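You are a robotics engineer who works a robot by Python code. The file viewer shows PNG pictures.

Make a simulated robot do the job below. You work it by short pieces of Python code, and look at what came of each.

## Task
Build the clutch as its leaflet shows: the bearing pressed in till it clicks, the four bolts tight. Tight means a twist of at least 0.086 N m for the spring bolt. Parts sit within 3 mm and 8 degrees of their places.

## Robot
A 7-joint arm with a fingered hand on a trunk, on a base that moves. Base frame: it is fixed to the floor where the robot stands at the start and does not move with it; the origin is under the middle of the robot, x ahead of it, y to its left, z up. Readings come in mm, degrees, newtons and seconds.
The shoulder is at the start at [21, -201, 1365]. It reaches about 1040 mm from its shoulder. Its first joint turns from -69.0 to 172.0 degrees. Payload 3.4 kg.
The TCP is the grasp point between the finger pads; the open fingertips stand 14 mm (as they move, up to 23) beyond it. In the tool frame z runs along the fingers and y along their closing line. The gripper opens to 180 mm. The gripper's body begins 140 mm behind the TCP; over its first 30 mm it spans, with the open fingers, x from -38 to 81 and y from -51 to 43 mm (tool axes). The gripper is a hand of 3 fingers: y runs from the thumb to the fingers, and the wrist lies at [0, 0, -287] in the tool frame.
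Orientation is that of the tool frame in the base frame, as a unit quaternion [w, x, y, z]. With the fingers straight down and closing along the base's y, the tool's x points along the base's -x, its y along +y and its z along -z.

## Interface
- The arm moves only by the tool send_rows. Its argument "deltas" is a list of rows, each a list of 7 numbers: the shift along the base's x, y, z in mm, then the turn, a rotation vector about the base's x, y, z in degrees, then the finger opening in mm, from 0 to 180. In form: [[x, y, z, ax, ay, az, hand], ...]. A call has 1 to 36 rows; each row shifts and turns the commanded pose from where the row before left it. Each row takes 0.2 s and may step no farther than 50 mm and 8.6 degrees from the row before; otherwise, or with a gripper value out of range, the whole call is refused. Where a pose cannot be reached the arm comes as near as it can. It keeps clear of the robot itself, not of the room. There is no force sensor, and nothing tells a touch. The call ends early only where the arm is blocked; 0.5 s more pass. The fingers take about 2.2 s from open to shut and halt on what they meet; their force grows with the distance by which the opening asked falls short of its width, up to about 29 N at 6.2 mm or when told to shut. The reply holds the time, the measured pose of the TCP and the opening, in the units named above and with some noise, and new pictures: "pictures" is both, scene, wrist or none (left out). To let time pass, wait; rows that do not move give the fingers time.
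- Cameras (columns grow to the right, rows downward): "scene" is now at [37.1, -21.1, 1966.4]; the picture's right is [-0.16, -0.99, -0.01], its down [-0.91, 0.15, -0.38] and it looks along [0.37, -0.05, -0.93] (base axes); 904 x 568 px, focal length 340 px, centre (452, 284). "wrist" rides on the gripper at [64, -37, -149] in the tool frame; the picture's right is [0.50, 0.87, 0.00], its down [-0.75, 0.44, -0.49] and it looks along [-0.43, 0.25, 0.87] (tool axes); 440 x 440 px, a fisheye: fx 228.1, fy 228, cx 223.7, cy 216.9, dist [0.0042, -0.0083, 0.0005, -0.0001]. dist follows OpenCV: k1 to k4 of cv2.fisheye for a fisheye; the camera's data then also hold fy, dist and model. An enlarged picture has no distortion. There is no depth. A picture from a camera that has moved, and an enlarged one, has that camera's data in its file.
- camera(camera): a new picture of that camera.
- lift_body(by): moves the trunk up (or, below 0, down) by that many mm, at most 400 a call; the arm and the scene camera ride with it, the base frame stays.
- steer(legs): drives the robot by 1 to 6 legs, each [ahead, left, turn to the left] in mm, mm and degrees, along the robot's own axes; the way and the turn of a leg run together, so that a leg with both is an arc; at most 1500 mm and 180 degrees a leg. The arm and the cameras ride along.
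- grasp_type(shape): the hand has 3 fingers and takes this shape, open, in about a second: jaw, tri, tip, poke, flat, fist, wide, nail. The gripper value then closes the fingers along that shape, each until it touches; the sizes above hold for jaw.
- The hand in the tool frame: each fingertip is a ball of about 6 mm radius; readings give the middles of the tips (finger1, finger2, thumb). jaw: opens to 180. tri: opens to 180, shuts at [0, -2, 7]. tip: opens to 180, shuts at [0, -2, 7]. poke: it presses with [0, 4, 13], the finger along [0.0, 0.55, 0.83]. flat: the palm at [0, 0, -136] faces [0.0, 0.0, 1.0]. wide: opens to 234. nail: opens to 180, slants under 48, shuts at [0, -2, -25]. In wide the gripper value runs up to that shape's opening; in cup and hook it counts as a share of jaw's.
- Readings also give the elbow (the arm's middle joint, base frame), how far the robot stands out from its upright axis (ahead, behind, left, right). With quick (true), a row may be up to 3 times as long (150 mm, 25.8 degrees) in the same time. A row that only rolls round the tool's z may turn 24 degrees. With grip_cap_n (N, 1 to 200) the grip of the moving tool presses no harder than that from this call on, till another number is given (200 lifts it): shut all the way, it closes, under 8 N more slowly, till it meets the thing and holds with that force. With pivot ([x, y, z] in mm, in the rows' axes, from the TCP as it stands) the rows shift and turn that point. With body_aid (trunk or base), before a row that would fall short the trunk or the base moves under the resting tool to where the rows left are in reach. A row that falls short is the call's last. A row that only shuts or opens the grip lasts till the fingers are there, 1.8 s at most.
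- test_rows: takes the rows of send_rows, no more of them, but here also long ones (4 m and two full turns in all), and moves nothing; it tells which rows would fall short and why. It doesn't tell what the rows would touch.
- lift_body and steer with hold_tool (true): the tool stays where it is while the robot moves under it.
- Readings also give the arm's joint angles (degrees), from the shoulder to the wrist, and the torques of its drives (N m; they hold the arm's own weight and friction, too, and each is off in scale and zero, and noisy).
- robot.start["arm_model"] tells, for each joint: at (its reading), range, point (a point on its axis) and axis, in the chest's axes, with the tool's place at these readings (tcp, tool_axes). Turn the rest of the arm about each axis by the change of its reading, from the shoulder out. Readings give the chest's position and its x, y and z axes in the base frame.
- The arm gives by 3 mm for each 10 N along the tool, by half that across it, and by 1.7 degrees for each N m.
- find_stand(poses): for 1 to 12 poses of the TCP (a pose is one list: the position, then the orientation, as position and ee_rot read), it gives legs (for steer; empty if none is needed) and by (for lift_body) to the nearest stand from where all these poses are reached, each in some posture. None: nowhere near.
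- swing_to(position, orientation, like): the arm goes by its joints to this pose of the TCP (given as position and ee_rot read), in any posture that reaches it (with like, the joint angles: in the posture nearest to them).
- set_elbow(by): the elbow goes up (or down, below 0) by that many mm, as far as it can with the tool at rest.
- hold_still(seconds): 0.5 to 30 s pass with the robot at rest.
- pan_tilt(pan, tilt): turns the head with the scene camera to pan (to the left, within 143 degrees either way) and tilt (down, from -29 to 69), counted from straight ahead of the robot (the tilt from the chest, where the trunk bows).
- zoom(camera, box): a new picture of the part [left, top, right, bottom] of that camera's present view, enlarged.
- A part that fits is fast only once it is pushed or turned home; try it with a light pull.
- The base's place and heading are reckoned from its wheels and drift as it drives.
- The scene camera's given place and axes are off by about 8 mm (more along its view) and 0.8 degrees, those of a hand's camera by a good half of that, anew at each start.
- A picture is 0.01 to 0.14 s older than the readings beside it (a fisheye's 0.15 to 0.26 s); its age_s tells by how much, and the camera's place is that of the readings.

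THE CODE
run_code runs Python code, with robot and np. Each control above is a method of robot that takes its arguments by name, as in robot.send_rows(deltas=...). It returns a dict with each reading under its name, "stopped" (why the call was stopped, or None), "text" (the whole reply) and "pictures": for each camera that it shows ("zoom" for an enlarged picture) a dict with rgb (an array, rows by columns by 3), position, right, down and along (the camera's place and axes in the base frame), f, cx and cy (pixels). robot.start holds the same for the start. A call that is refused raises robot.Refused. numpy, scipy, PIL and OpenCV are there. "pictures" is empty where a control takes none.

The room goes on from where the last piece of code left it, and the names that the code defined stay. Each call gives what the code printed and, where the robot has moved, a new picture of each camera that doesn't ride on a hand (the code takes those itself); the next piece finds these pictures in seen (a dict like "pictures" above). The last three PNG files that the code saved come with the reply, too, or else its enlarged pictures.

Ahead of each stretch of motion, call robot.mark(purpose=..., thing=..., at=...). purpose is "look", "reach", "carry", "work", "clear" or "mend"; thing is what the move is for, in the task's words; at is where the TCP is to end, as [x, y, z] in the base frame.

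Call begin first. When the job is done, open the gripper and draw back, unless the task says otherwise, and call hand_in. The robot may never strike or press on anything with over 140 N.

Request:
begin()

```text
The code runs in /workdir/runs/start0.
clock: 0.0
position: [457.5, -400.0, 1156.4]
ee_rot: [0.0, 0.0, 1.0, 0.0]
width: 180.0
shape: jaw
fingertips: [[83.3, 47.7, 6.8], [-83.5, 47.4, 7.1], [0.5, -96.0, 6.5]]
joint angles: [99.6, 75.2, -89.1, 98.8, -86.4, 99.6, 114.0]
joint torques: [14.93, -2.79, 10.37, 0.19, 0.86, -0.08, -0.06]
elbow: [150.3, -561.5, 1386.7]
trunk travel left (down, up): [-471.0, 71.0]
robot x, y, heading: [0.2, -4.3, 0.3]
stands out: [550.0, 256.0, 237.0, 641.0]
chest position: [4.0, -8.5, 1366.3]
chest axes: [[1.0, 0.0, -0.0048], [0.0, 1.0, 0.0059], [0.0048, -0.0059, 1.0]]
head pan, tilt: [-9.0, 67.7]
at 0 s; pictures: scene
```

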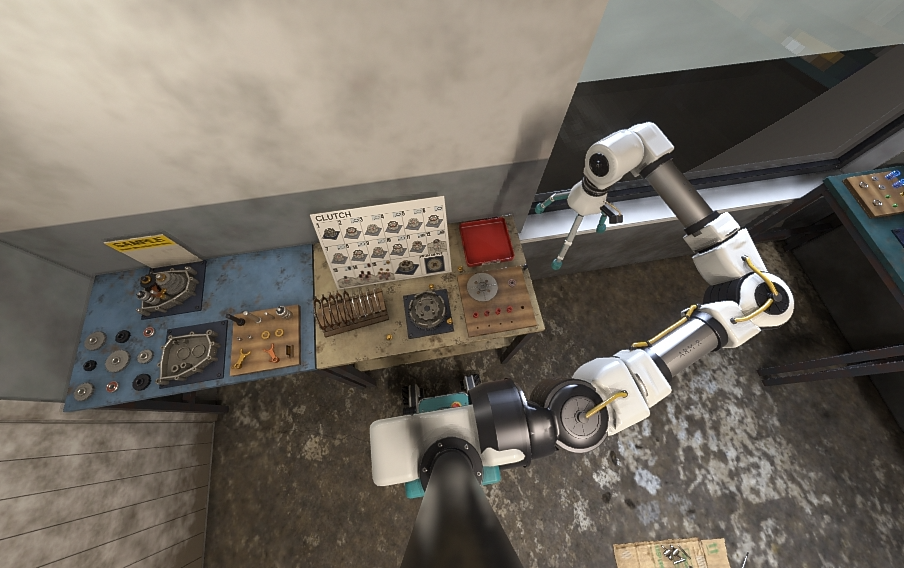

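```python
import os
from PIL import Image
print(os.getcwd())
print({k:v for k,v in robot.start.items() if k not in('pictures',)})
def Z(box,name,cam='scene'):
    r=robot.zoom(camera=cam,box=box)
    p=r['pictures']['zoom']
    Image.fromarray(p['rgb']).save(name+'.png')
    print(name,p['rgb'].shape,{k:(np.round(v,4) if not isinstance(v,str) else v) for k,v in p.items() if k!='rgb'})
    return p
z1=Z([300,185,460,295],'leaf')
z2=Z([300,260,460,360],'rack')
z3=Z([400,245,555,350],'parts')
```

```text
/workdir/runs/start0
{'stopped': None, 'text': 'clock: 0.0\nposition: [457.5, -400.0, 1156.4]\nee_rot: [0.0, 0.0, 1.0, 0.0]\nwidth: 180.0\nshape: jaw\nfingertips: [[83.3, 47.7, 6.8], [-83.5, 47.4, 7.1], [0.5, -96.0, 6.5]]\njoint angles: [99.6, 75.2, -89.1, 98.8, -86.4, 99.6, 114.0]\njoint torques: [14.93, -2.79, 10.37, 0.19, 0.86, -0.08, -0.06]\nelbow: [150.3, -561.5, 1386.7]\ntrunk travel left (down, up): [-471.0, 71.0]\nrobot x, y, heading: [0.2, -4.3, 0.3]\nstands out: [550.0, 256.0, 237.0, 641.0]\nchest position: [4.0, -8.5, 1366.3]\nchest axes: [[1.0, 0.0, -0.0048], [0.0, 1.0, 0.0059], [0.0048, -0.0059, 1.0]]\nhead pan, tilt: [-9.0, 67.7]', 'clock': 0.0, 'position': [457.5, -400.0, 1156.4], 'ee_rot': [0.0, 0.0, 1.0, 0.0], 'width': 180.0, 'shape': 'jaw', 'fingertips': [[83.3, 47.7, 6.8], [-83.5, 47.4, 7.1], [0.5, -96.0, 6.5]], 'joint angles': [99.6, 75.2, -89.1, 98.8, -86.4, 99.6, 114.0], 'joint torques': [14.93, -2.79, 10.37, 0.19, 0.86, -0.08, -0.06], 'elbow': [150.3, -561.5, 1386.7], 'trunk travel left (down, up)': [-471.0, 71.0], 'robot x, y, heading': [0.2, -4.3, 0.3], 'stands out': [550.0, 256.0, 237.0, 641.0], 'chest position': [4.0, -8.5, 1366.3], 'chest axes': [[1.0, 0.0, -0.0048], [0.0, 1.0, 0.0059], [0.0048, -0.0059, 1.0]], 'head pan, tilt': [-9.0, 67.7], 'arm_model':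 {'at': [99.6, 75.18, -89.09, 98.77, -86.35, 99.6, 113.96], 'range': [[-66.0, 170.0], [-23.0, 147.0], [-147.0, 147.0], [2.0, 144.0], [-164.0, 164.0], [-115.0, 115.0], [-172.0, 172.0]], 'point': [[17.1, -118.0, 1.3], [17.1, -192.9, 1.7], [46.2, -304.5, 7.4], [144.6, -556.6, 26.2], [259.6, -540.4, 47.7], [450.3, -382.8, 87.4], [450.6, -383.4, 32.4]], 'axis': [[0.0, -1.0, 0.0059], [0.1689, -0.0058, -0.9856], [0.2521, -0.9665, 0.0489], [-0.184, 0.0017, 0.9829], [0.9005, 0.4012, 0.1678], [-0.405, 0.9142, -0.0127], [0.0061, -0.0112, -0.9999]], 'slides': [False, False, False, False, False, False, False], 'tcp': [452.0, -386.0, -199.8], 'tool_axes': [[-1.0, 0.0011, -0.0061], [0.0012, 0.9999, -0.0112], [0.0061, -0.0112, -0.9999]]}}
leaf (568, 904, 3) {'position': array([  37.1,  -21.1, 1966.4]), 'right': array([-0.1567, -0.9876, -0.0055]), 'down': array([-0.9145,  0.1472, -0.3767]), 'along': array([ 0.3729, -0.054 , -0.9263]), 'f': np.float64(1756.9), 'cx': np.float64(823.8), 'cy': np.float64(511.2), 'age_s': np.float64(0.028)}
rack (568, 904, 3) {'position': array([  37.1,  -21.1, 1966.4]), 'right': array([-0.1567, -0.9876, -0.0055]), 'down': array([-0.9145,  0.1472, -0.3767]), 'along': array([ 0.3729, -0.054 , -0.9263]), 'f': np.float64(1922.4), 'cx': np.float64(858.8), 'cy': np.float64(137.1), 'age_s': np.float64(0.028)}
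parts (568, 904, 3) {'position': array([  37.1,  -21.1, 1966.4]), 'right': array([-0.1567, -0.9876, -0.0055]), 'down': array([-0.9145,  0.1472, -0.3767]), 'along': array([ 0.3729, -0.054 , -0.9263]), 'f': np.float64(1840.6), 'cx': np.float64(314.1), 'cy': np.float64(211.0), 'age_s': np.float64(0.028)}
at 0 s; pictures: leaf.png, rack.png, parts.png
```

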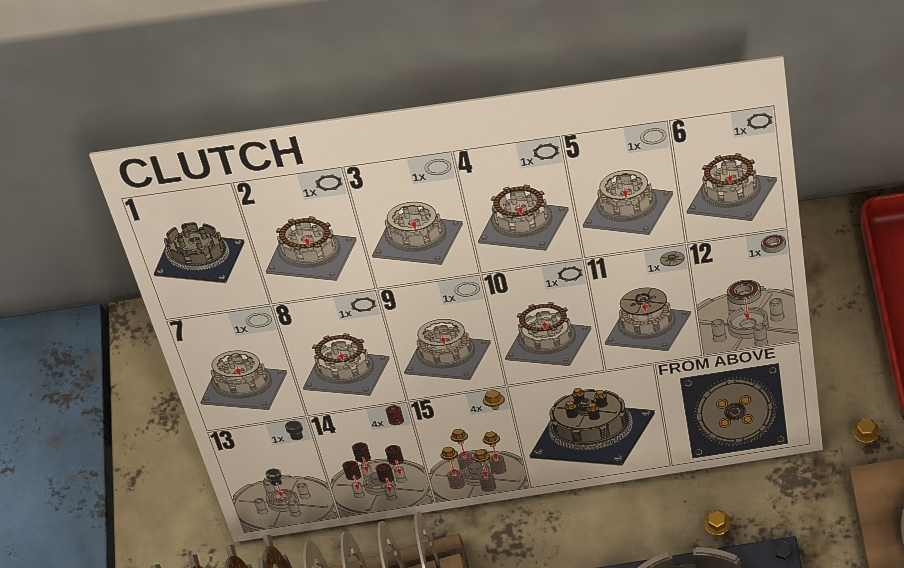

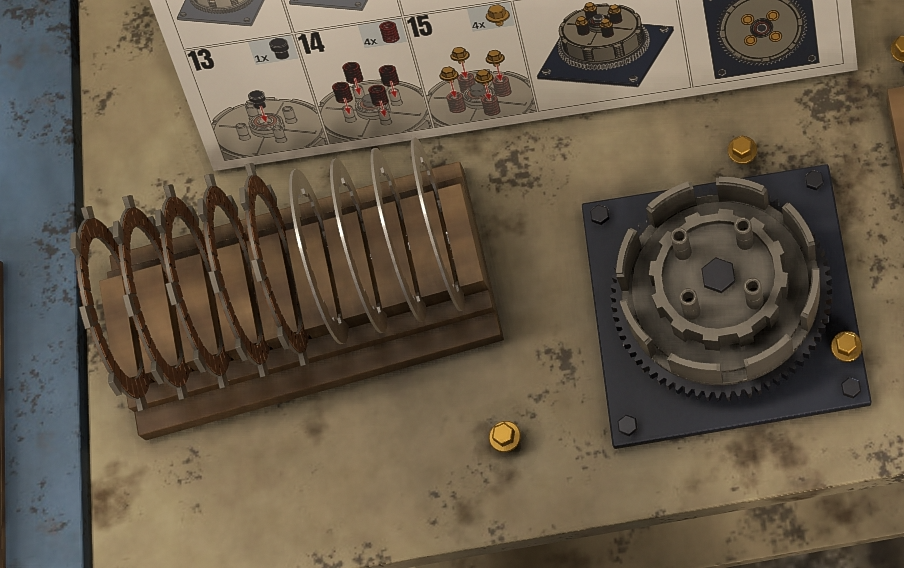

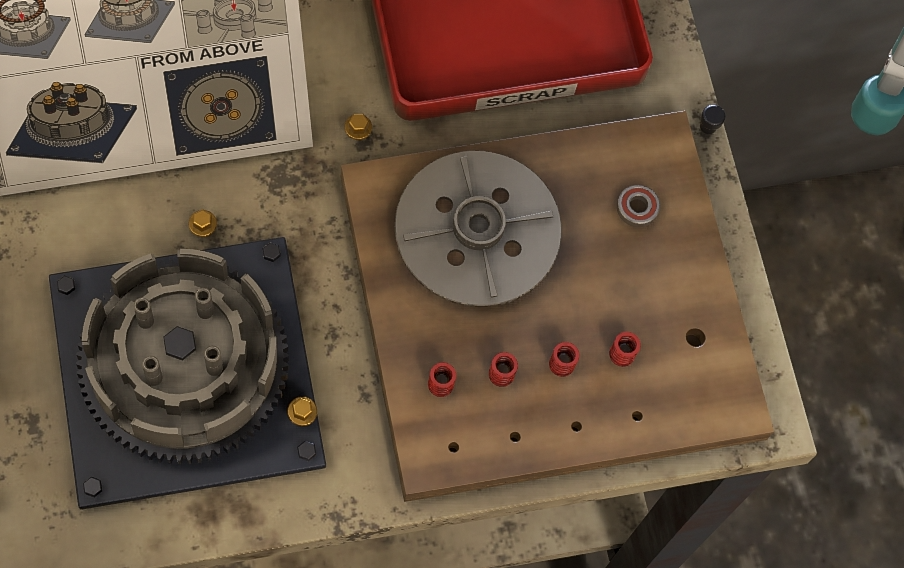

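```python
z=Z([315,210,385,255],'l1')
z=Z([380,200,450,245],'l2')
z=Z([330,245,400,290],'l3')
```

```text
l1 (568, 904, 3) {'position': array([  37.1,  -21.1, 1966.4]), 'right': array([-0.1567, -0.9876, -0.0055]), 'down': array([-0.9145,  0.1472, -0.3767]), 'along': array([ 0.3729, -0.054 , -0.9263]), 'f': np.float64(4294.7), 'cx': np.float64(1739.5), 'cy': np.float64(934.0), 'age_s': np.float64(0.028)}
l2 (568, 904, 3) {'position': array([  37.1,  -21.1, 1966.4]), 'right': array([-0.1567, -0.9876, -0.0055]), 'down': array([-0.9145,  0.1472, -0.3767]), 'along': array([ 0.3729, -0.054 , -0.9263]), 'f': np.float64(4294.7), 'cx': np.float64(919.0), 'cy': np.float64(1060.3), 'age_s': np.float64(0.028)}
l3 (568, 904, 3) {'position': array([  37.1,  -21.1, 1966.4]), 'right': array([-0.1567, -0.9876, -0.0055]), 'down': array([-0.9145,  0.1472, -0.3767]), 'along': array([ 0.3729, -0.054 , -0.9263]), 'f': np.float64(4294.7), 'cx': np.float64(1550.1), 'cy': np.float64(492.3), 'age_s': np.float64(0.028)}
at 0 s; pictures: l1.png, l2.png, l3.png
```

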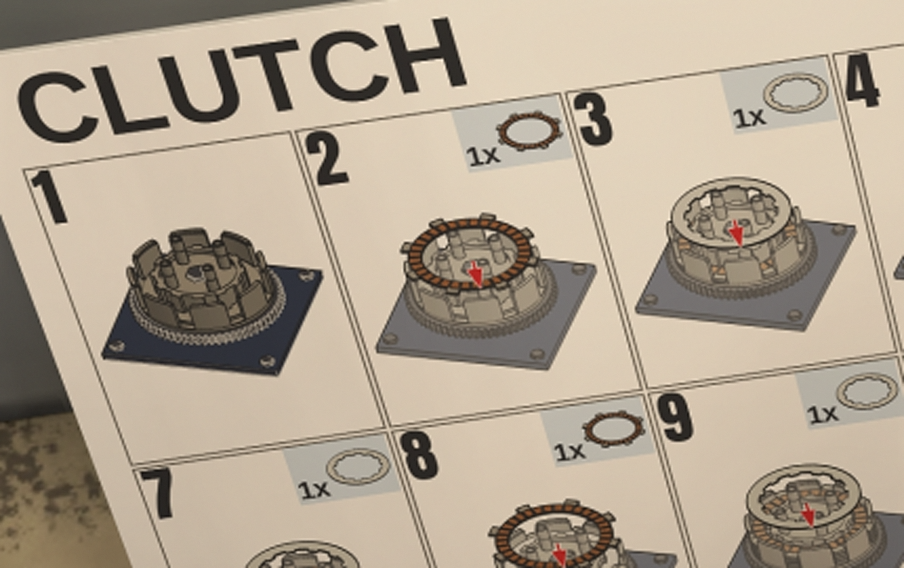

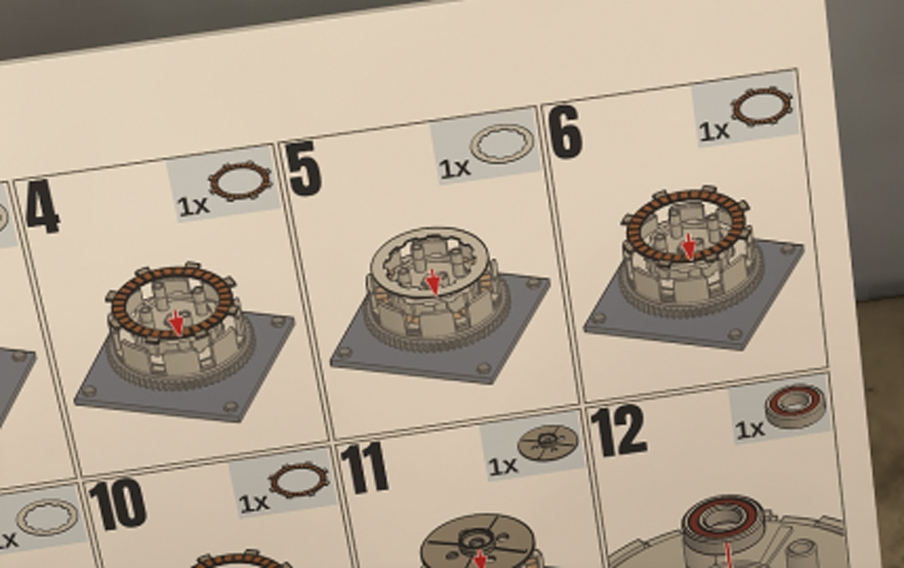

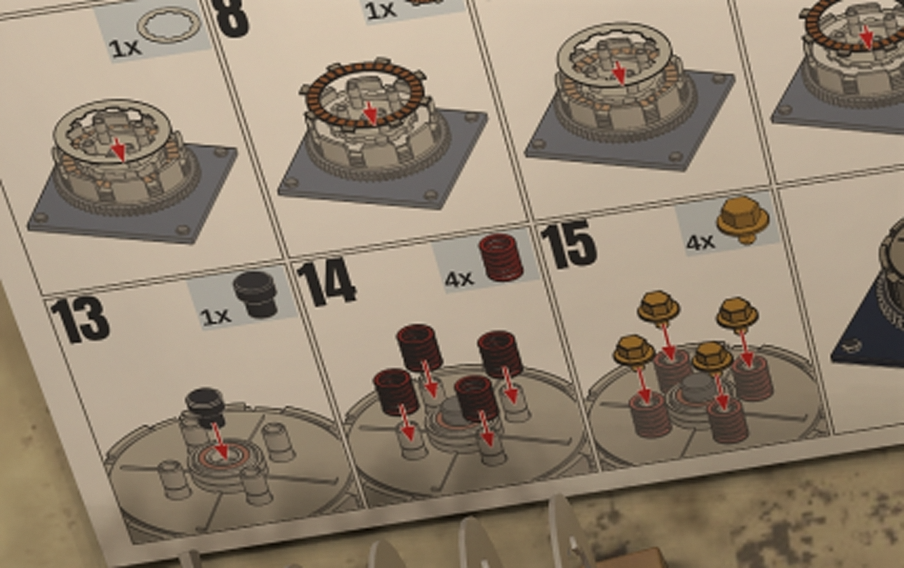

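```python
z=Z([385,232,455,277],'l4')
z=Z([395,280,465,342],'basket')
z=Z([308,280,392,342],'rack2')
```

```text
l4 (568, 904, 3) {'position': array([  37.1,  -21.1, 1966.4]), 'right': array([-0.1567, -0.9876, -0.0055]), 'down': array([-0.9145,  0.1472, -0.3767]), 'along': array([ 0.3729, -0.054 , -0.9263]), 'f': np.float64(4294.7), 'cx': np.float64(855.9), 'cy': np.float64(656.4), 'age_s': np.float64(0.028)}
basket (568, 904, 3) {'position': array([  37.1,  -21.1, 1966.4]), 'right': array([-0.1567, -0.9876, -0.0055]), 'down': array([-0.9145,  0.1472, -0.3767]), 'along': array([ 0.3729, -0.054 , -0.9263]), 'f': np.float64(3117.1), 'cx': np.float64(653.5), 'cy': np.float64(36.6), 'age_s': np.float64(0.028)}
rack2 (568, 904, 3) {'position': array([  37.1,  -21.1, 1966.4]), 'right': array([-0.1567, -0.9876, -0.0055]), 'down': array([-0.9145,  0.1472, -0.3767]), 'along': array([ 0.3729, -0.054 , -0.9263]), 'f': np.float64(3117.1), 'cx': np.float64(1386.5), 'cy': np.float64(36.6), 'age_s': np.float64(0.028)}
at 0 s; pictures: l4.png, basket.png, rack2.png
```

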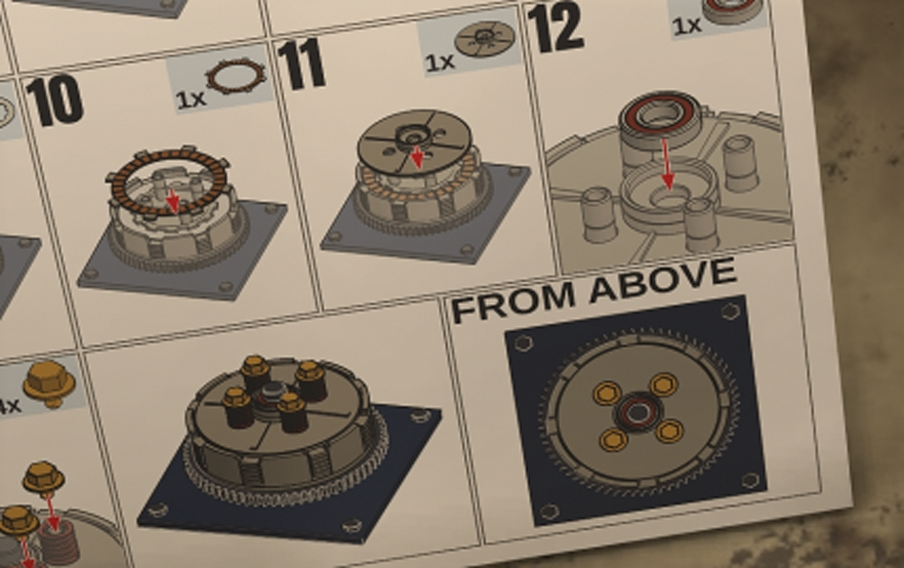

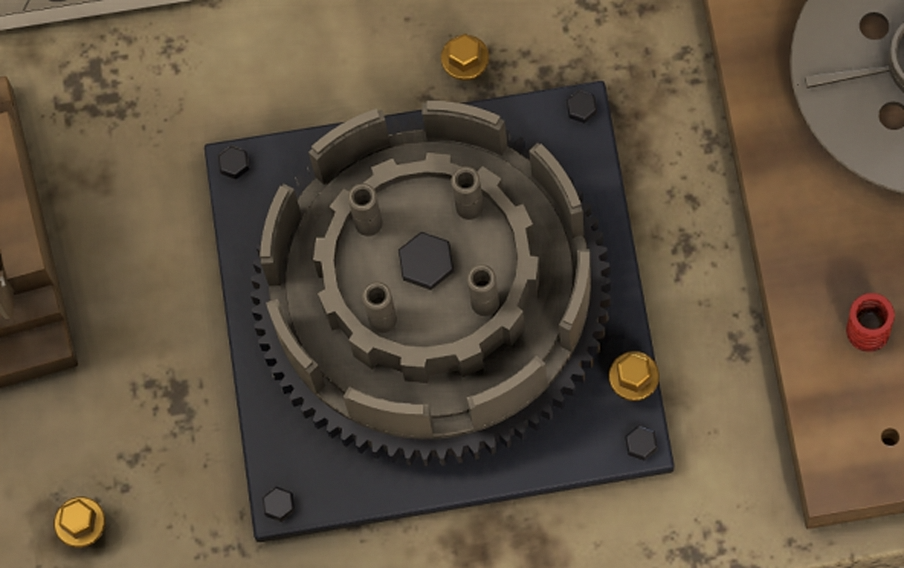

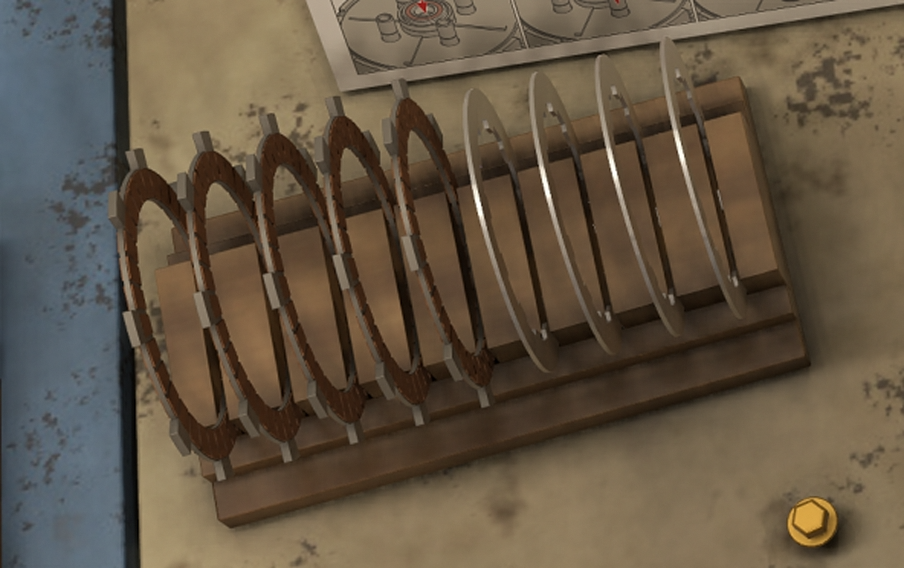

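```python
z=Z([515,140,665,280],'hand')
r=robot.camera(camera='wrist'); p=r['pictures']['wrist']; print({k:v for k,v in p.items() if k!='rgb'})
Image.fromarray(p['rgb']).resize((880,880),Image.LANCZOS).save('w0.png')
z=Z([455,258,545,335],'board')
```

```text
hand (568, 904, 3) {'position': array([  37.1,  -21.1, 1966.4]), 'right': array([-0.1567, -0.9876, -0.0055]), 'down': array([-0.9145,  0.1472, -0.3767]), 'along': array([ 0.3729, -0.054 , -0.9263]), 'f': np.float64(1380.4), 'cx': np.float64(-107.9), 'cy': np.float64(584.2), 'age_s': np.float64(0.028)}
{'position': array([ 392.8, -436.9, 1304.9]), 'right': array([-4.998e-01,  8.661e-01, -1.000e-04]), 'down': array([0.7545, 0.4354, 0.4911]), 'along': array([ 0.4254,  0.2453, -0.8712]), 'f': 228.1, 'cx': 223.7, 'cy': 216.9, 'fy': 228.0, 'dist': array([ 0.0042, -0.0083,  0.0005, -0.0001]), 'model': 'fisheye', 'age_s': 0.209}
board (568, 904, 3) {'position': array([  37.1,  -21.1, 1966.4]), 'right': array([-0.1567, -0.9876, -0.0055]), 'down': array([-0.9145,  0.1472, -0.3767]), 'along': array([ 0.3729, -0.054 , -0.9263]), 'f': np.float64(2509.9), 'cx': np.float64(97.9), 'cy': np.float64(191.8), 'age_s': np.float64(0.028)}
at 0 s; pictures: hand.png, w0.png, board.png
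```

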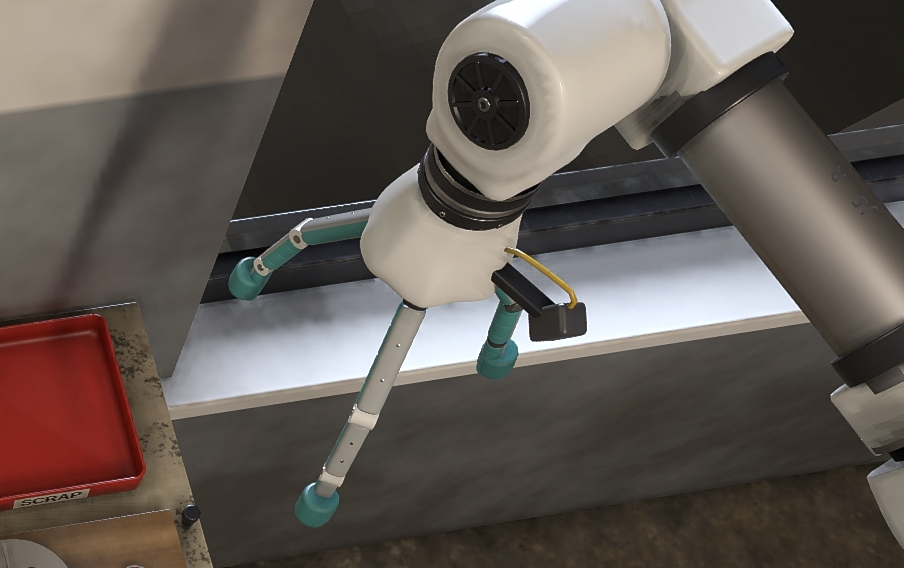

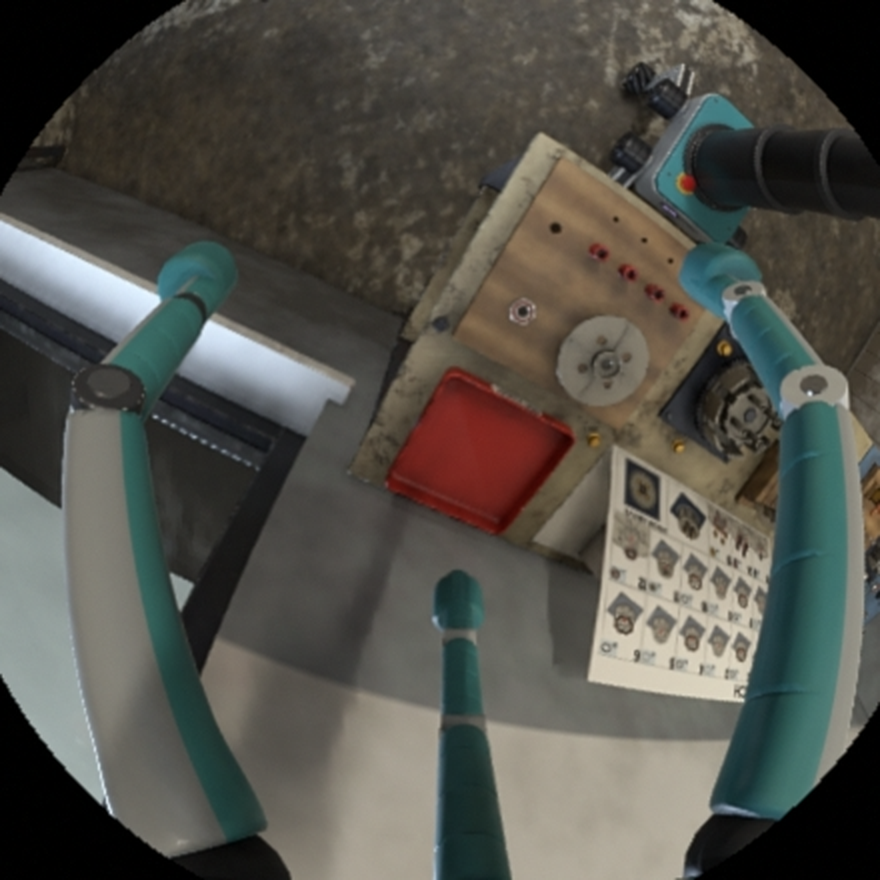

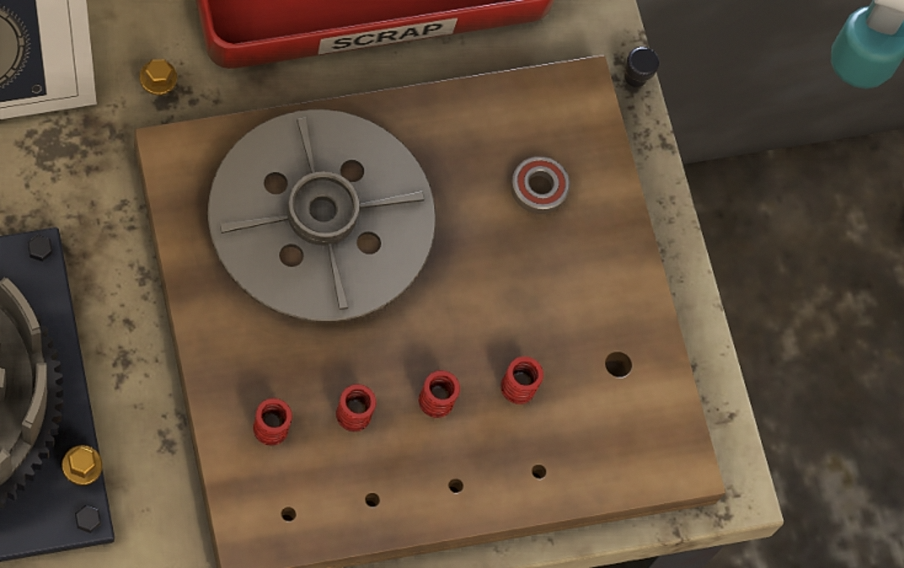

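```python
z=Z([50,100,150,200],'f1','wrist')
z=Z([180,270,280,370],'f2','wrist')
z=Z([320,100,420,200],'f3','wrist')
```

```text
f1 (440, 440, 3) {'position': array([ 392.8, -436.9, 1304.9]), 'right': array([-4.998e-01,  8.661e-01, -1.000e-04]), 'down': array([0.7545, 0.4354, 0.4911]), 'along': array([ 0.4254,  0.2453, -0.8712]), 'f': np.float64(583.5), 'cx': np.float64(635.5), 'cy': np.float64(456.3), 'age_s': np.float64(0.209)}
f2 (440, 440, 3) {'position': array([ 392.8, -436.9, 1304.9]), 'right': array([-4.998e-01,  8.661e-01, -1.000e-04]), 'down': array([0.7545, 0.4354, 0.4911]), 'along': array([ 0.4254,  0.2453, -0.8712]), 'f': np.float64(760.8), 'cx': np.float64(193.3), 'cy': np.float64(-180.7), 'age_s': np.float64(0.209)}
f3 (440, 440, 3) {'position': array([ 392.8, -436.9, 1304.9]), 'right': array([-4.998e-01,  8.661e-01, -1.000e-04]), 'down': array([0.7545, 0.4354, 0.4911]), 'along': array([ 0.4254,  0.2453, -0.8712]), 'f': np.float64(486.4), 'cx': np.float64(-219.1), 'cy': np.float64(435.2), 'age_s': np.float64(0.209)}
at 0 s; pictures: f1.png, f2.png, f3.png
```

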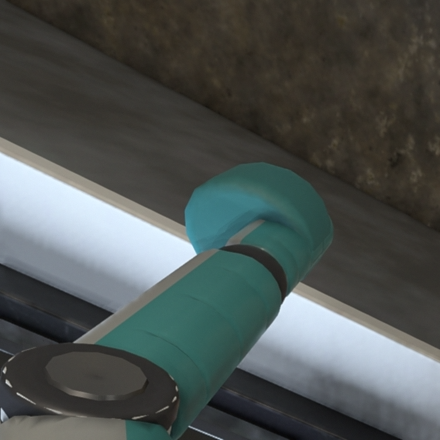

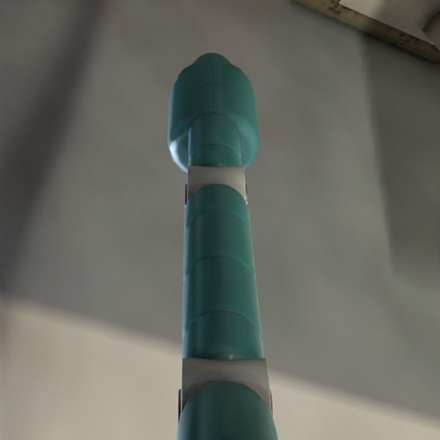

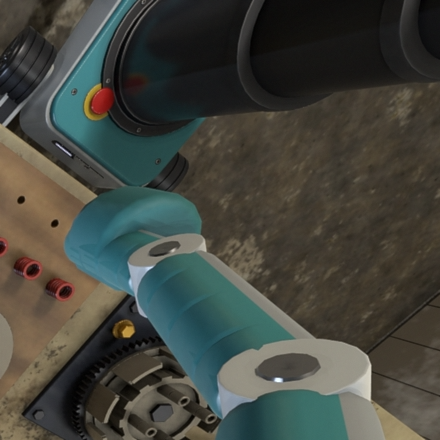

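```python
import cv2, pickle
from scipy.spatial.transform import Rotation as Rot
from scipy.optimize import least_squares
np.set_printoptions(suppress=True,precision=2,linewidth=160)
LOG={}
def Z(box,name,cam='scene',up=1,save=True):
    r=robot.zoom(camera=cam,box=[int(round(b)) for b in box])
    p=dict(r['pictures']['zoom']); p['cam']=cam
    for k in ('position','ee_rot','fingertips','width','joint angles','chest position','chest axes','head pan, tilt','robot x, y, heading','clock'):
        p['R_'+k]=r.get(k)
    LOG[name]=p
    if save:
        im=Image.fromarray(p['rgb'])
        if up!=1: im=im.resize((im.width*up,im.height*up),Image.LANCZOS)
        im.save(name+'.png')
    return p
def ray(p,u,v):
    d=np.array(p['along'])+np.array(p['right'])*(u-p['cx'])/p['f']+np.array(p['down'])*(v-p['cy'])/p['f']
    return np.array(p['position'],float),d/np.linalg.norm(d)
def onz(p,u,v,z):
    o,d=ray(p,u,v); return o+d*(z-o[2])/d[2]
def proj(p,X):
    X=np.atleast_2d(X)-np.array(p['position'])
    z=X@np.array(p['along'])
    return np.stack([p['cx']+p['f']*(X@np.array(p['right']))/z,p['cy']+p['f']*(X@np.array(p['down']))/z],-1)
def tri(rays):
    A=np.zeros((3,3));b=np.zeros(3)
    for o,d in rays:
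        M=np.eye(3)-np.outer(d,d);A+=M;b+=M@o
    X=np.linalg.solve(A,b)
    return X,[np.linalg.norm(np.cross(X-o,d)) for o,d in rays]
wb=Z([225,70,365,210],'wb','wrist',2)
print(wb['f'],wb['cx'],wb['cy'],wb['R_position'])
sb=Z([455,258,545,335],'sb')
t=Z([520,190,580,280],'tips')
```

```text
506.2 -0.6 455.1 None
at 0 s; pictures: wb.png, sb.png, tips.png
```

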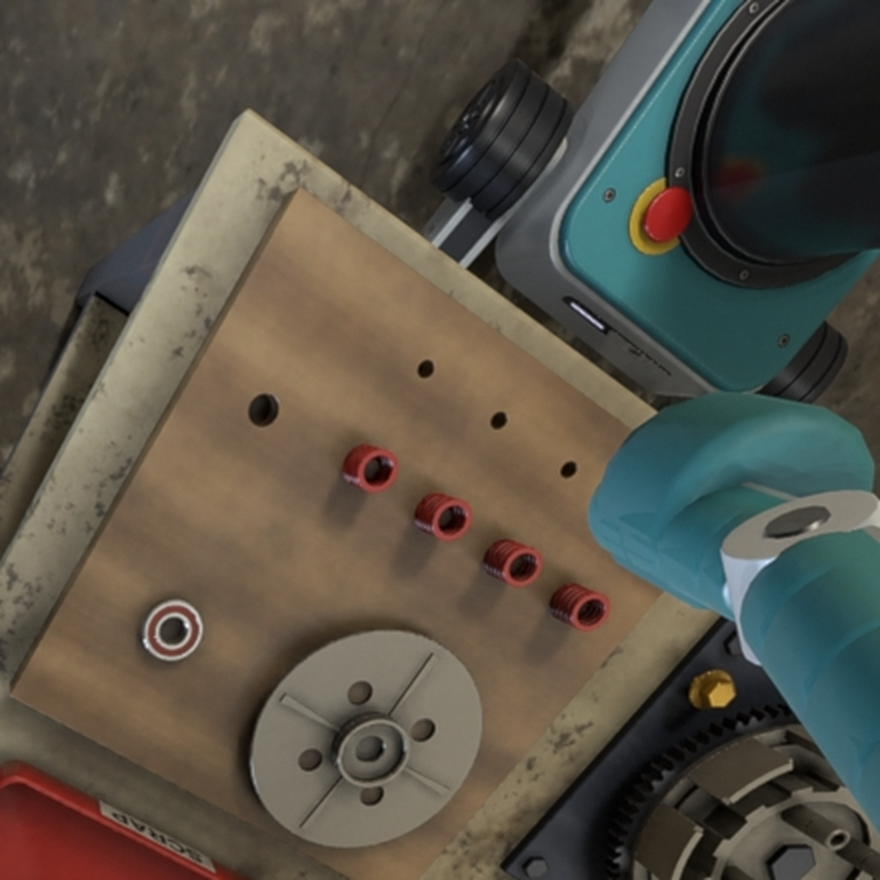

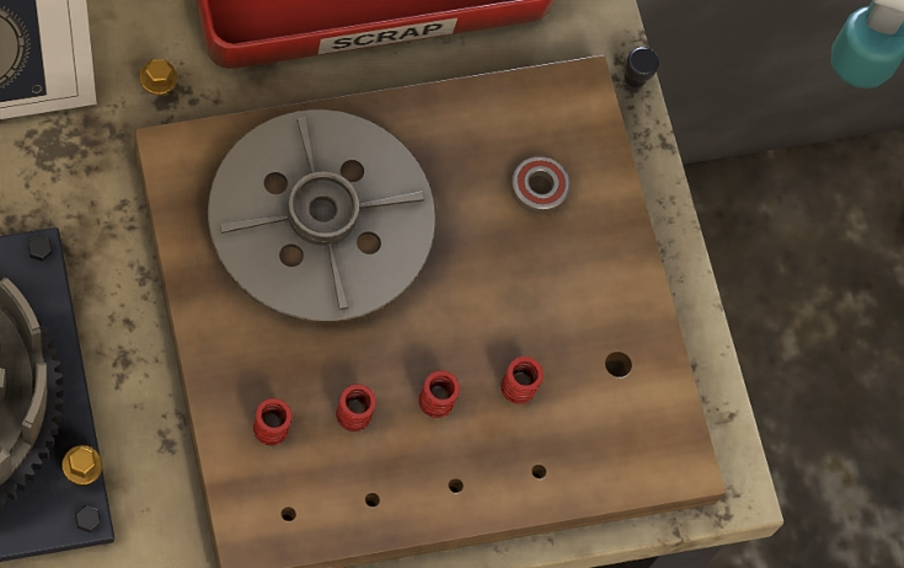

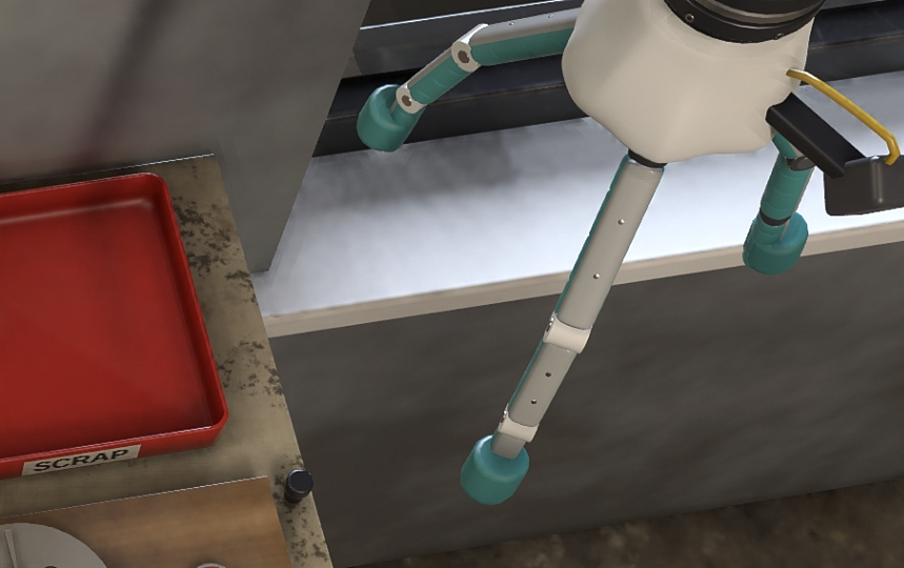

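```python
pairs={'hole_big':((618,364),(263,410)),'h4':((538.5,471),(425,369)),'h3':((455.5,486),(499,420)),'h2':((372,499.5),(568.5,469.5)),
'bear':((540.5,182),(173,629)),'sp4':((524,373),(377,471)),'sp1':((273,414),(589,610)),'pp':((324,204),(372,753)),'bolt':((82,463),(719,693)),'bcorner':((724,494),(299,187)),'tcorner':((783,525),(248,110)),'bc2':((604,56),(12,694))}
for k,(a,b) in pairs.items():
    X,e=tri([ray(sb,*a),ray(wb,b[0]/2-.25,b[1]/2-.25)]); print(k,X,np.round(e,1))
r=robot.camera(camera='scene'); print(r.keys(), r['text'])
S0=robot.start
def Rq(q): return Rot.from_quat([q[1],q[2],q[3],q[0]])
tp=np.array(S0['position'])+Rq(S0['ee_rot']).apply(np.array(S0['fingertips']))
print(tp, proj(LOG['tips'],tp))
```

```text
hole_big [ 364.4  -322.64  824.22] [6.6 6.6]
h4 [ 318.44 -273.48  825.49] [6.8 6.8]
h3 [ 317.35 -233.25  825.54] [6.7 6.7]
h2 [ 316.88 -193.23  825.66] [6.8 6.8]
bear [ 459.98 -304.72  827.82] [6.4 6.4]
sp4 [ 360.58 -272.35  845.48] [6.6 6.6]
sp1 [ 358.42 -152.51  845.61] [7.3 7.3]
pp [ 458.2  -194.27  847.1 ] [5.9 5.9]
bolt [353.76 -61.09 831.44] [6.5 6.5]
bcorner [ 294.8  -357.44  825.06] [6.7 6.7]
tcorner [ 280.68 -387.05  805.56] [6.5 6.5]
bc2 [ 526.88 -353.37  816.76] [5.4 5.4]
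dict_keys(['stopped', 'text', 'taken', 'pictures']) taken
[[ 374.2 -352.3 1149.6]
 [ 541.  -352.6 1149.3]
 [ 457.  -496.  1149.9]] [[498.45 475.5 ]
 [397.65 143.05]
 [766.28 258.42]]
at 0 s; pictures: none, as the robot has not moved
```

```python
rk=Z([308,280,392,342],'rk',save=False)
bk=Z([395,280,465,342],'bk',save=False)
for k,uv,z in [('rack fl',(228,527),805),('rack fr',(808,364),805),('rack br',(741,77),830),
 ('F1 back tab',(135,155),880),('F1 front tab',(223,470),880),('F1 top tab',(131,328),940),('F5 top tab',(408,250),940),('F5 back',(399,85),880),('F5 front',(486,398),880),
 ('S1 back',(472,89),880),('S1 front',(547,372),880),('S4 back',(666,38),880),('S4 front',(740,318),880)]:
    print(k,onz(rk,*uv,z))
for k,uv,z in [('c1',(206,146),813),('c2',(604,82),813),('c3',(673,467),813),('c4',(255,538),813),('post',(362,197),870),('post',(466,180),870),('post',(481,277),870),('post',(376,296),870),('hex',(426,259),850)]:
    print(k,onz(bk,*uv,z))
a=Z([308,285,352,342],'rkL');b=Z([345,282,392,330],'rkR')
c=Z([405,288,452,335],'bkc')
```

```text
rack fl [376.32 375.92 805.  ]
rack fr [405.35 153.14 805.  ]
rack br [517.91 165.14 830.  ]
F1 back tab [501.43 381.91 880.  ]
F1 front tab [375.54 351.67 880.  ]
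F1 top tab [412.14 361.45 940.  ]
F5 top tab [425.34 266.29 940.  ]
F5 back [513.91 283.84 880.  ]
F5 front [387.28 257.54 880.  ]
S1 back [507.94 256.88 880.  ]
S1 front [393.51 235.29 880.  ]
S4 back [517.02 183.62 880.  ]
S4 front [402.77 164.79 880.  ]
c1 [483.48  93.1  813.  ]
c2 [485.32 -65.88 813.  ]
c3 [326.7  -68.08 813.  ]
c4 [324.61  91.1  813.  ]
post [432.08  32.18 870.  ]
post [432.58  -6.95 870.  ]
post [394.18  -7.32 870.  ]
post [393.05  31.79 870.  ]
hex [410.99  12.39 850.  ]
at 0 s; pictures: rkL.png, rkR.png, bkc.png
```

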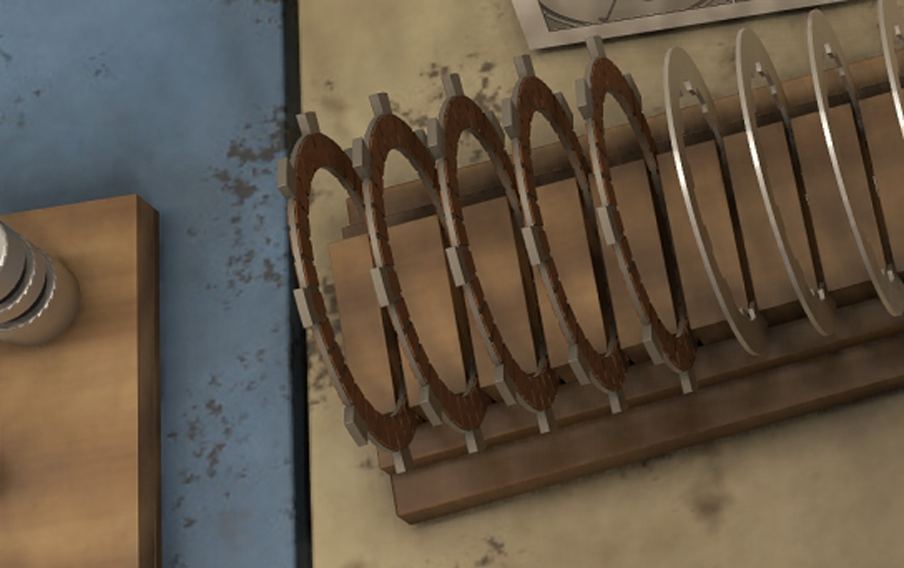

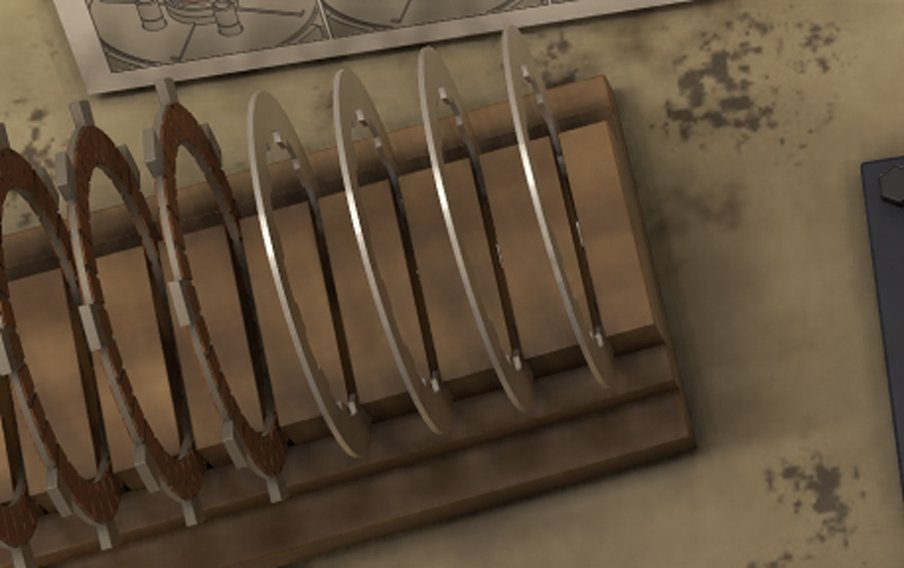

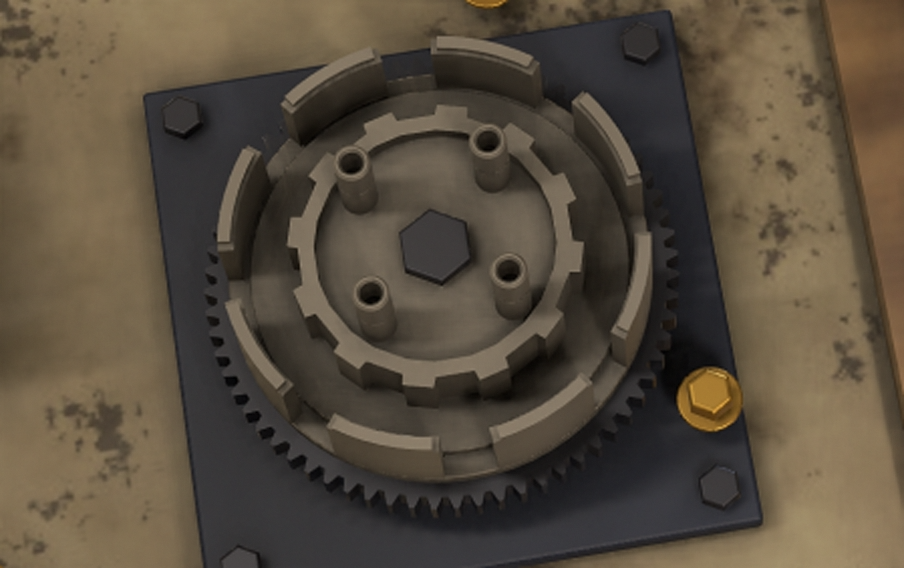

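```python
from PIL import ImageDraw
def overlay(p,name,pts=(),circ=(),lines=(),up=1,col=(255,0,0)):
    im=Image.fromarray(p['rgb']); 
    if up!=1: im=im.resize((im.width*up,im.height*up),Image.LANCZOS)
    d=ImageDraw.Draw(im)
    for X in pts:
        u,v=(proj(p,X)[0]+.5)*up; d.line([u-3,v,u+3,v],fill=col); d.line([u,v-3,u,v+3],fill=col)
    for X,r in circ:
        o=np.array(p['position']); w=X-o; w/=np.linalg.norm(w); a=np.cross(w,[0.3,0.2,1]);a/=np.linalg.norm(a);b=np.cross(w,a)
        t=np.linspace(0,2*np.pi,40); uv=(proj(p,X+r*(np.outer(np.cos(t),a)+np.outer(np.sin(t),b)))+.5)*up
        d.line([tuple(q) for q in uv],fill=col)
    for L in lines:
        uv=(proj(p,L)+.5)*up; d.line([tuple(q) for q in uv],fill=(0,255,0))
    if name: im.save(name+'.png')
    return im
ims=[]
for b in ([70,110,130,170],[200,275,260,335],[330,110,390,170]):
    p=Z(b,'t','wrist',save=False); ims.append(overlay(p,None,circ=[(x,6) for x in tp]))
W=Image.new('RGB',(1320,440)); [W.paste(im,(440*i,0)) for i,im in enumerate(ims)]; W.save('a.png')
ims=[]
for b in ([528,195,558,220],[545,250,570,275],[590,215,615,240]):
    p=Z(b,'t',save=False); ims.append(overlay(p,None,circ=[(x,6) for x in tp]).crop((168,0,736,568)).resize((440,440)))
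W=Image.new('RGB',(1320,440)); [W.paste(im,(440*i,0)) for i,im in enumerate(ims)]; W.save('b.png')
p=Z([215,290,325,385],'blue')
```

```text
at 0 s; pictures: a.png, b.png, blue.png
```

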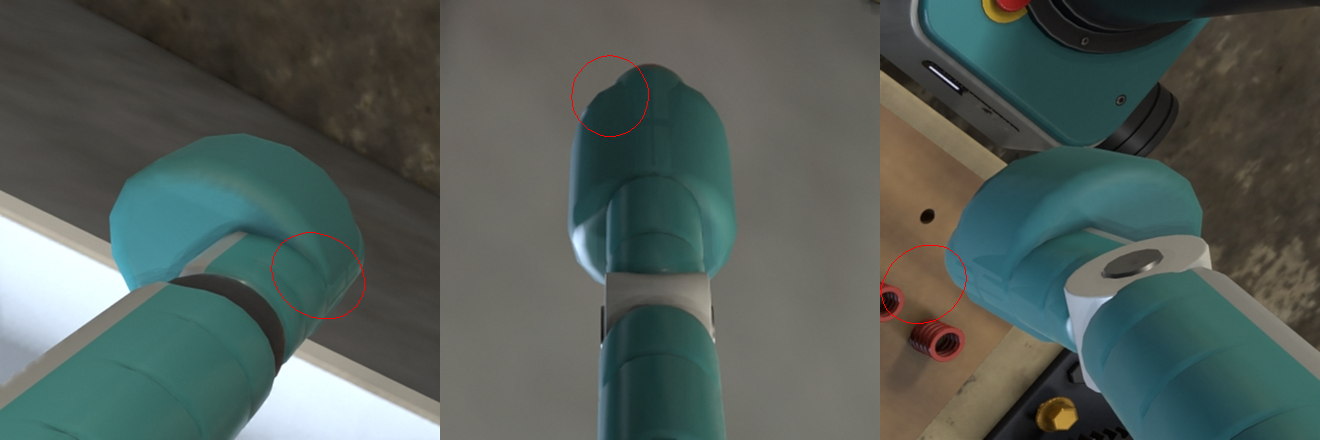

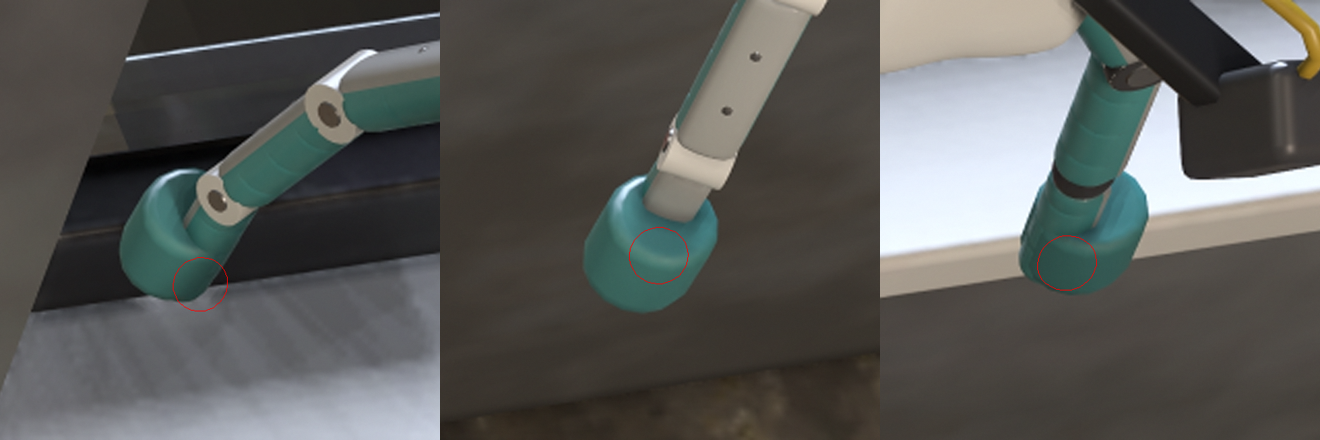

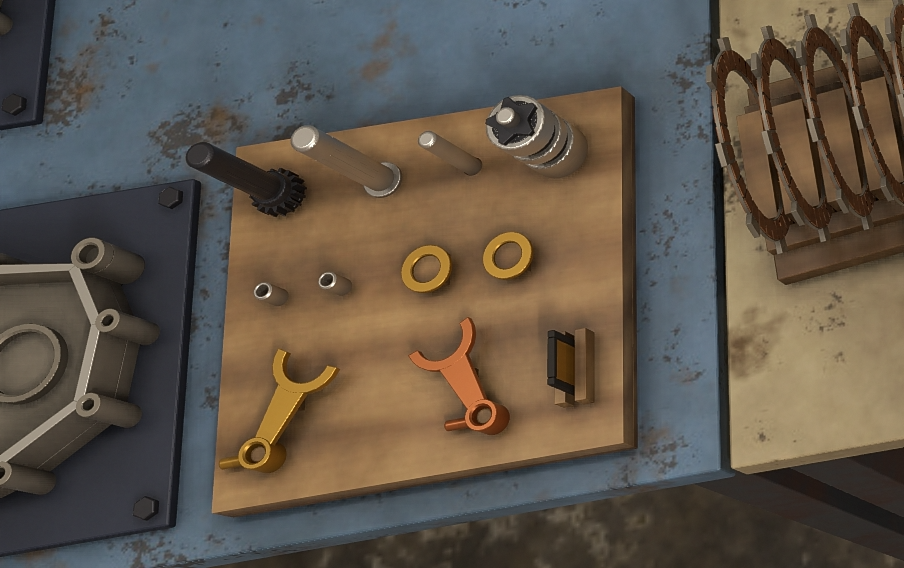

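```python
AM=S0['arm_model']
q0=np.array(AM['at']);PT=np.array(AM['point']);AX=np.array(AM['axis']);AX/=np.linalg.norm(AX,axis=1)[:,None]
RNG=np.array(AM['range']);TC=np.array(AM['tcp']);TA=Rot.from_matrix(np.array(AM['tool_axes']).T).as_matrix()
def fk(q,ch,CR=np.eye(3)):
    R=np.eye(3);t=np.zeros(3);P=[];A=[]
    for i in range(7):
        P.append(R@PT[i]+t);A.append(R@AX[i])
        Ri=Rot.from_rotvec(AX[i]*np.radians(q[i]-q0[i])).as_matrix()
        t=t+R@(PT[i]-Ri@PT[i]);R=R@Ri
    return CR@(R@TC+t)+ch,CR@R@TA,np.array(P)@CR.T+ch,np.array(A)@CR.T
def ik(p,R,q,ch,CR=np.eye(3),w=0.02,qref=None):
    qref=q if qref is None else qref
    def f(x):
        a,b,_,_=fk(x,ch,CR)
        return np.r_[a-p,200*Rot.from_matrix(b@R.T).as_rotvec(),w*(x-qref)]
    s=least_squares(f,np.clip(q,RNG[:,0]+3.1,RNG[:,1]-3.1),bounds=(RNG[:,0]+3,RNG[:,1]-3))
    return s.x,np.linalg.norm(s.fun[:6])
def frame(z,thumb):
    z=np.array(z,float);z/=np.linalg.norm(z);y=-np.array(thumb,float);y-=z*(y@z);y/=np.linalg.norm(y)
    return np.stack([np.cross(y,z),y,z],1)
def sl(Ra,Rb,s): return Rot.from_rotvec(s*Rot.from_matrix(Rb@Ra.T).as_rotvec()).as_matrix()@Ra
b=np.radians(20);nL=np.array([-.15,.99,0]);up=np.array([0,0,1.])
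RF=frame(-up*np.cos(b)-nL*np.sin(b),nL);RS=frame(-up*np.cos(b)+nL*np.sin(b),-nL)
def RP(yaw): 
    y=np.radians(yaw);return frame([np.cos(y)*np.cos(b),np.sin(y)*np.cos(b),-np.sin(b)],up)
def tcpfor(c,R,off=(0,38,3)): return np.array(c)-R@np.array(off)
Rst=Rq(S0['ee_rot']).as_matrix()
def study(bx,by,dz,yF,yS,hd=0):
    CR=Rot.from_euler('z',hd,degrees=True).as_matrix()
    ch=np.array([4+bx,-8.5+by,1366.3+dz]);q=q0.copy()
    p,R,_,_=fk(q,ch,CR)
    seq=[('F1',(438,367,880),RF),('P',(405,12,860),RP(yF)),('S4',(460,174,880),RS),('P',(405,12,860),RP(yS)),('F5',(450,270,880),RF)]
    print('stand',bx,by,dz,yF,yS,hd)
    for n,c,R2 in seq:
        p2=tcpfor(c,R2);emax=0
        for s in np.linspace(0,1,9)[1:]:
            q,e=ik(p+(p2-p)*s+up*100*np.sin(np.pi*s),sl(R,R2,s),q,ch,CR);emax=max(e,emax)
        p,R=p2,R2
        print(' ',n,np.round(q),round(emax,1),np.round(fk(q,ch,CR)[2][3]))
for a in [(0,280,-100,90,45),(0,280,-100,45,45),(-100,280,-100,0,0),(-100,280,-100,45,45),(0,200,-150,45,45,20)]: study(*a)
for k,uv,z in [('drum base',(556,150),825),('washer',(508,255),828),('clip',(560,360),850),('board',(621,88),825),('board',(624,442),825)]:
    print(k,onz(LOG['blue'],*uv,z))
print(onz(LOG['blue'],512,120,900))
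```

```text
stand 0 280 -100 90 45 0
  F1 [ 114.  -20. -131.   92.  121.  -62.  169.] 220.0 [ 353.  234. 1391.]
  P [ 62.  78. -90.  94. 161. -66.  69.] 0.1 [ 120. -291. 1218.]
  S4 [  7.  59. -56. 141. 161.  62. 169.] 222.2 [  68. -239. 1053.]
  P [ 20.  95. -78. 132.  70.  25. 162.] 193.9 [  26. -307. 1276.]
  F5 [  67.   12.  -86.  107.   68. -112.  169.] 34.5 [ 375.   29. 1121.]
stand 0 280 -100 45 45 0
  F1 [ 114.  -20. -131.   92.  121.  -62.  169.] 220.0 [ 353.  234. 1391.]
  P [  -4.   -9.   50.  132.   73. -107.  120.] 54.3 [ 18. 115. 884.]
  S4 [112. -20. 144. 110. -81. -70. 169.] 243.8 [ 372.  193. 1382.]
  P [  94.   12.  140.  111.  -66. -112.    4.] 50.8 [ 394.  -21. 1269.]
  F5 [  77.  -20.  144.    5. -135. -109.  106.] 208.7 [ 374.  192. 1160.]
stand -100 280 -100 0 0 0
  F1 [ 104.  -18. -129.   76.  112.  -72.  164.] 205.1 [ 273.  223. 1334.]
  P [-18. -17.  10. 136.  13. -49. 154.] 123.3 [-162.  186.  907.]
  S4 [111. -20. 144. 100. -76. -65. 169.] 168.1 [ 275.  193. 1373.]
  P [  95.  -20.  144.  133.   -0. -102.   41.] 77.1 [ 290.  192. 1274.]
  F5 [  80.  -20.  144.    5. -138. -100.  103.] 163.8 [ 280.  192. 1182.]
stand -100 280 -100 45 45 0
  F1 [ 104.  -18. -129.   76.  112.  -72.  164.] 205.1 [ 273.  223. 1334.]
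  P [-22.  49.   9. 122.  94. -37. 132.] 31.0 [-144. -215. 1025.]
  S4 [ 16.  52. -56. 127. 161.  56. 169.] 242.9 [  11. -211. 1028.]
  P [ -4.  81. -24. 115. 161. -14.  83.] 213.3 [ -55. -300. 1196.]
  F5 [  68.    6.  -84.   89.   62. -112.  161.] 0.1 [ 280.   68. 1126.]
stand 0 200 -150 45 45 20
  F1 [ 87.   4. -98.  74. -93. 101.  -9.] 0.0 [ 448.  149. 1196.]
  P [  65.  115. -121.  130. -120.  -27.   -2.] 19.3 [  88. -367. 1263.]
  S4 [-46. 123.  15. 115. -59.  36. 125.] 44.2 [ 359. -224. 1349.]
  P [  74.  118. -125.  131. -129.  -21.    7.] 44.1 [  58. -368. 1246.]
  F5 [-63. 144.  50. 112. -78.  59. -14.] 97.6 [ 438.  -75. 1350.]
drum base [472.12 499.83 825.  ]
washer [411.73 524.18 828.  ]
clip [339.93 483.38 850.  ]
board [504.88 462.6  825.  ]
board [294.89 458.51 825.  ]
[464.85 489.99 900.  ]
at 0 s; pictures: none, as the robot has not moved
```

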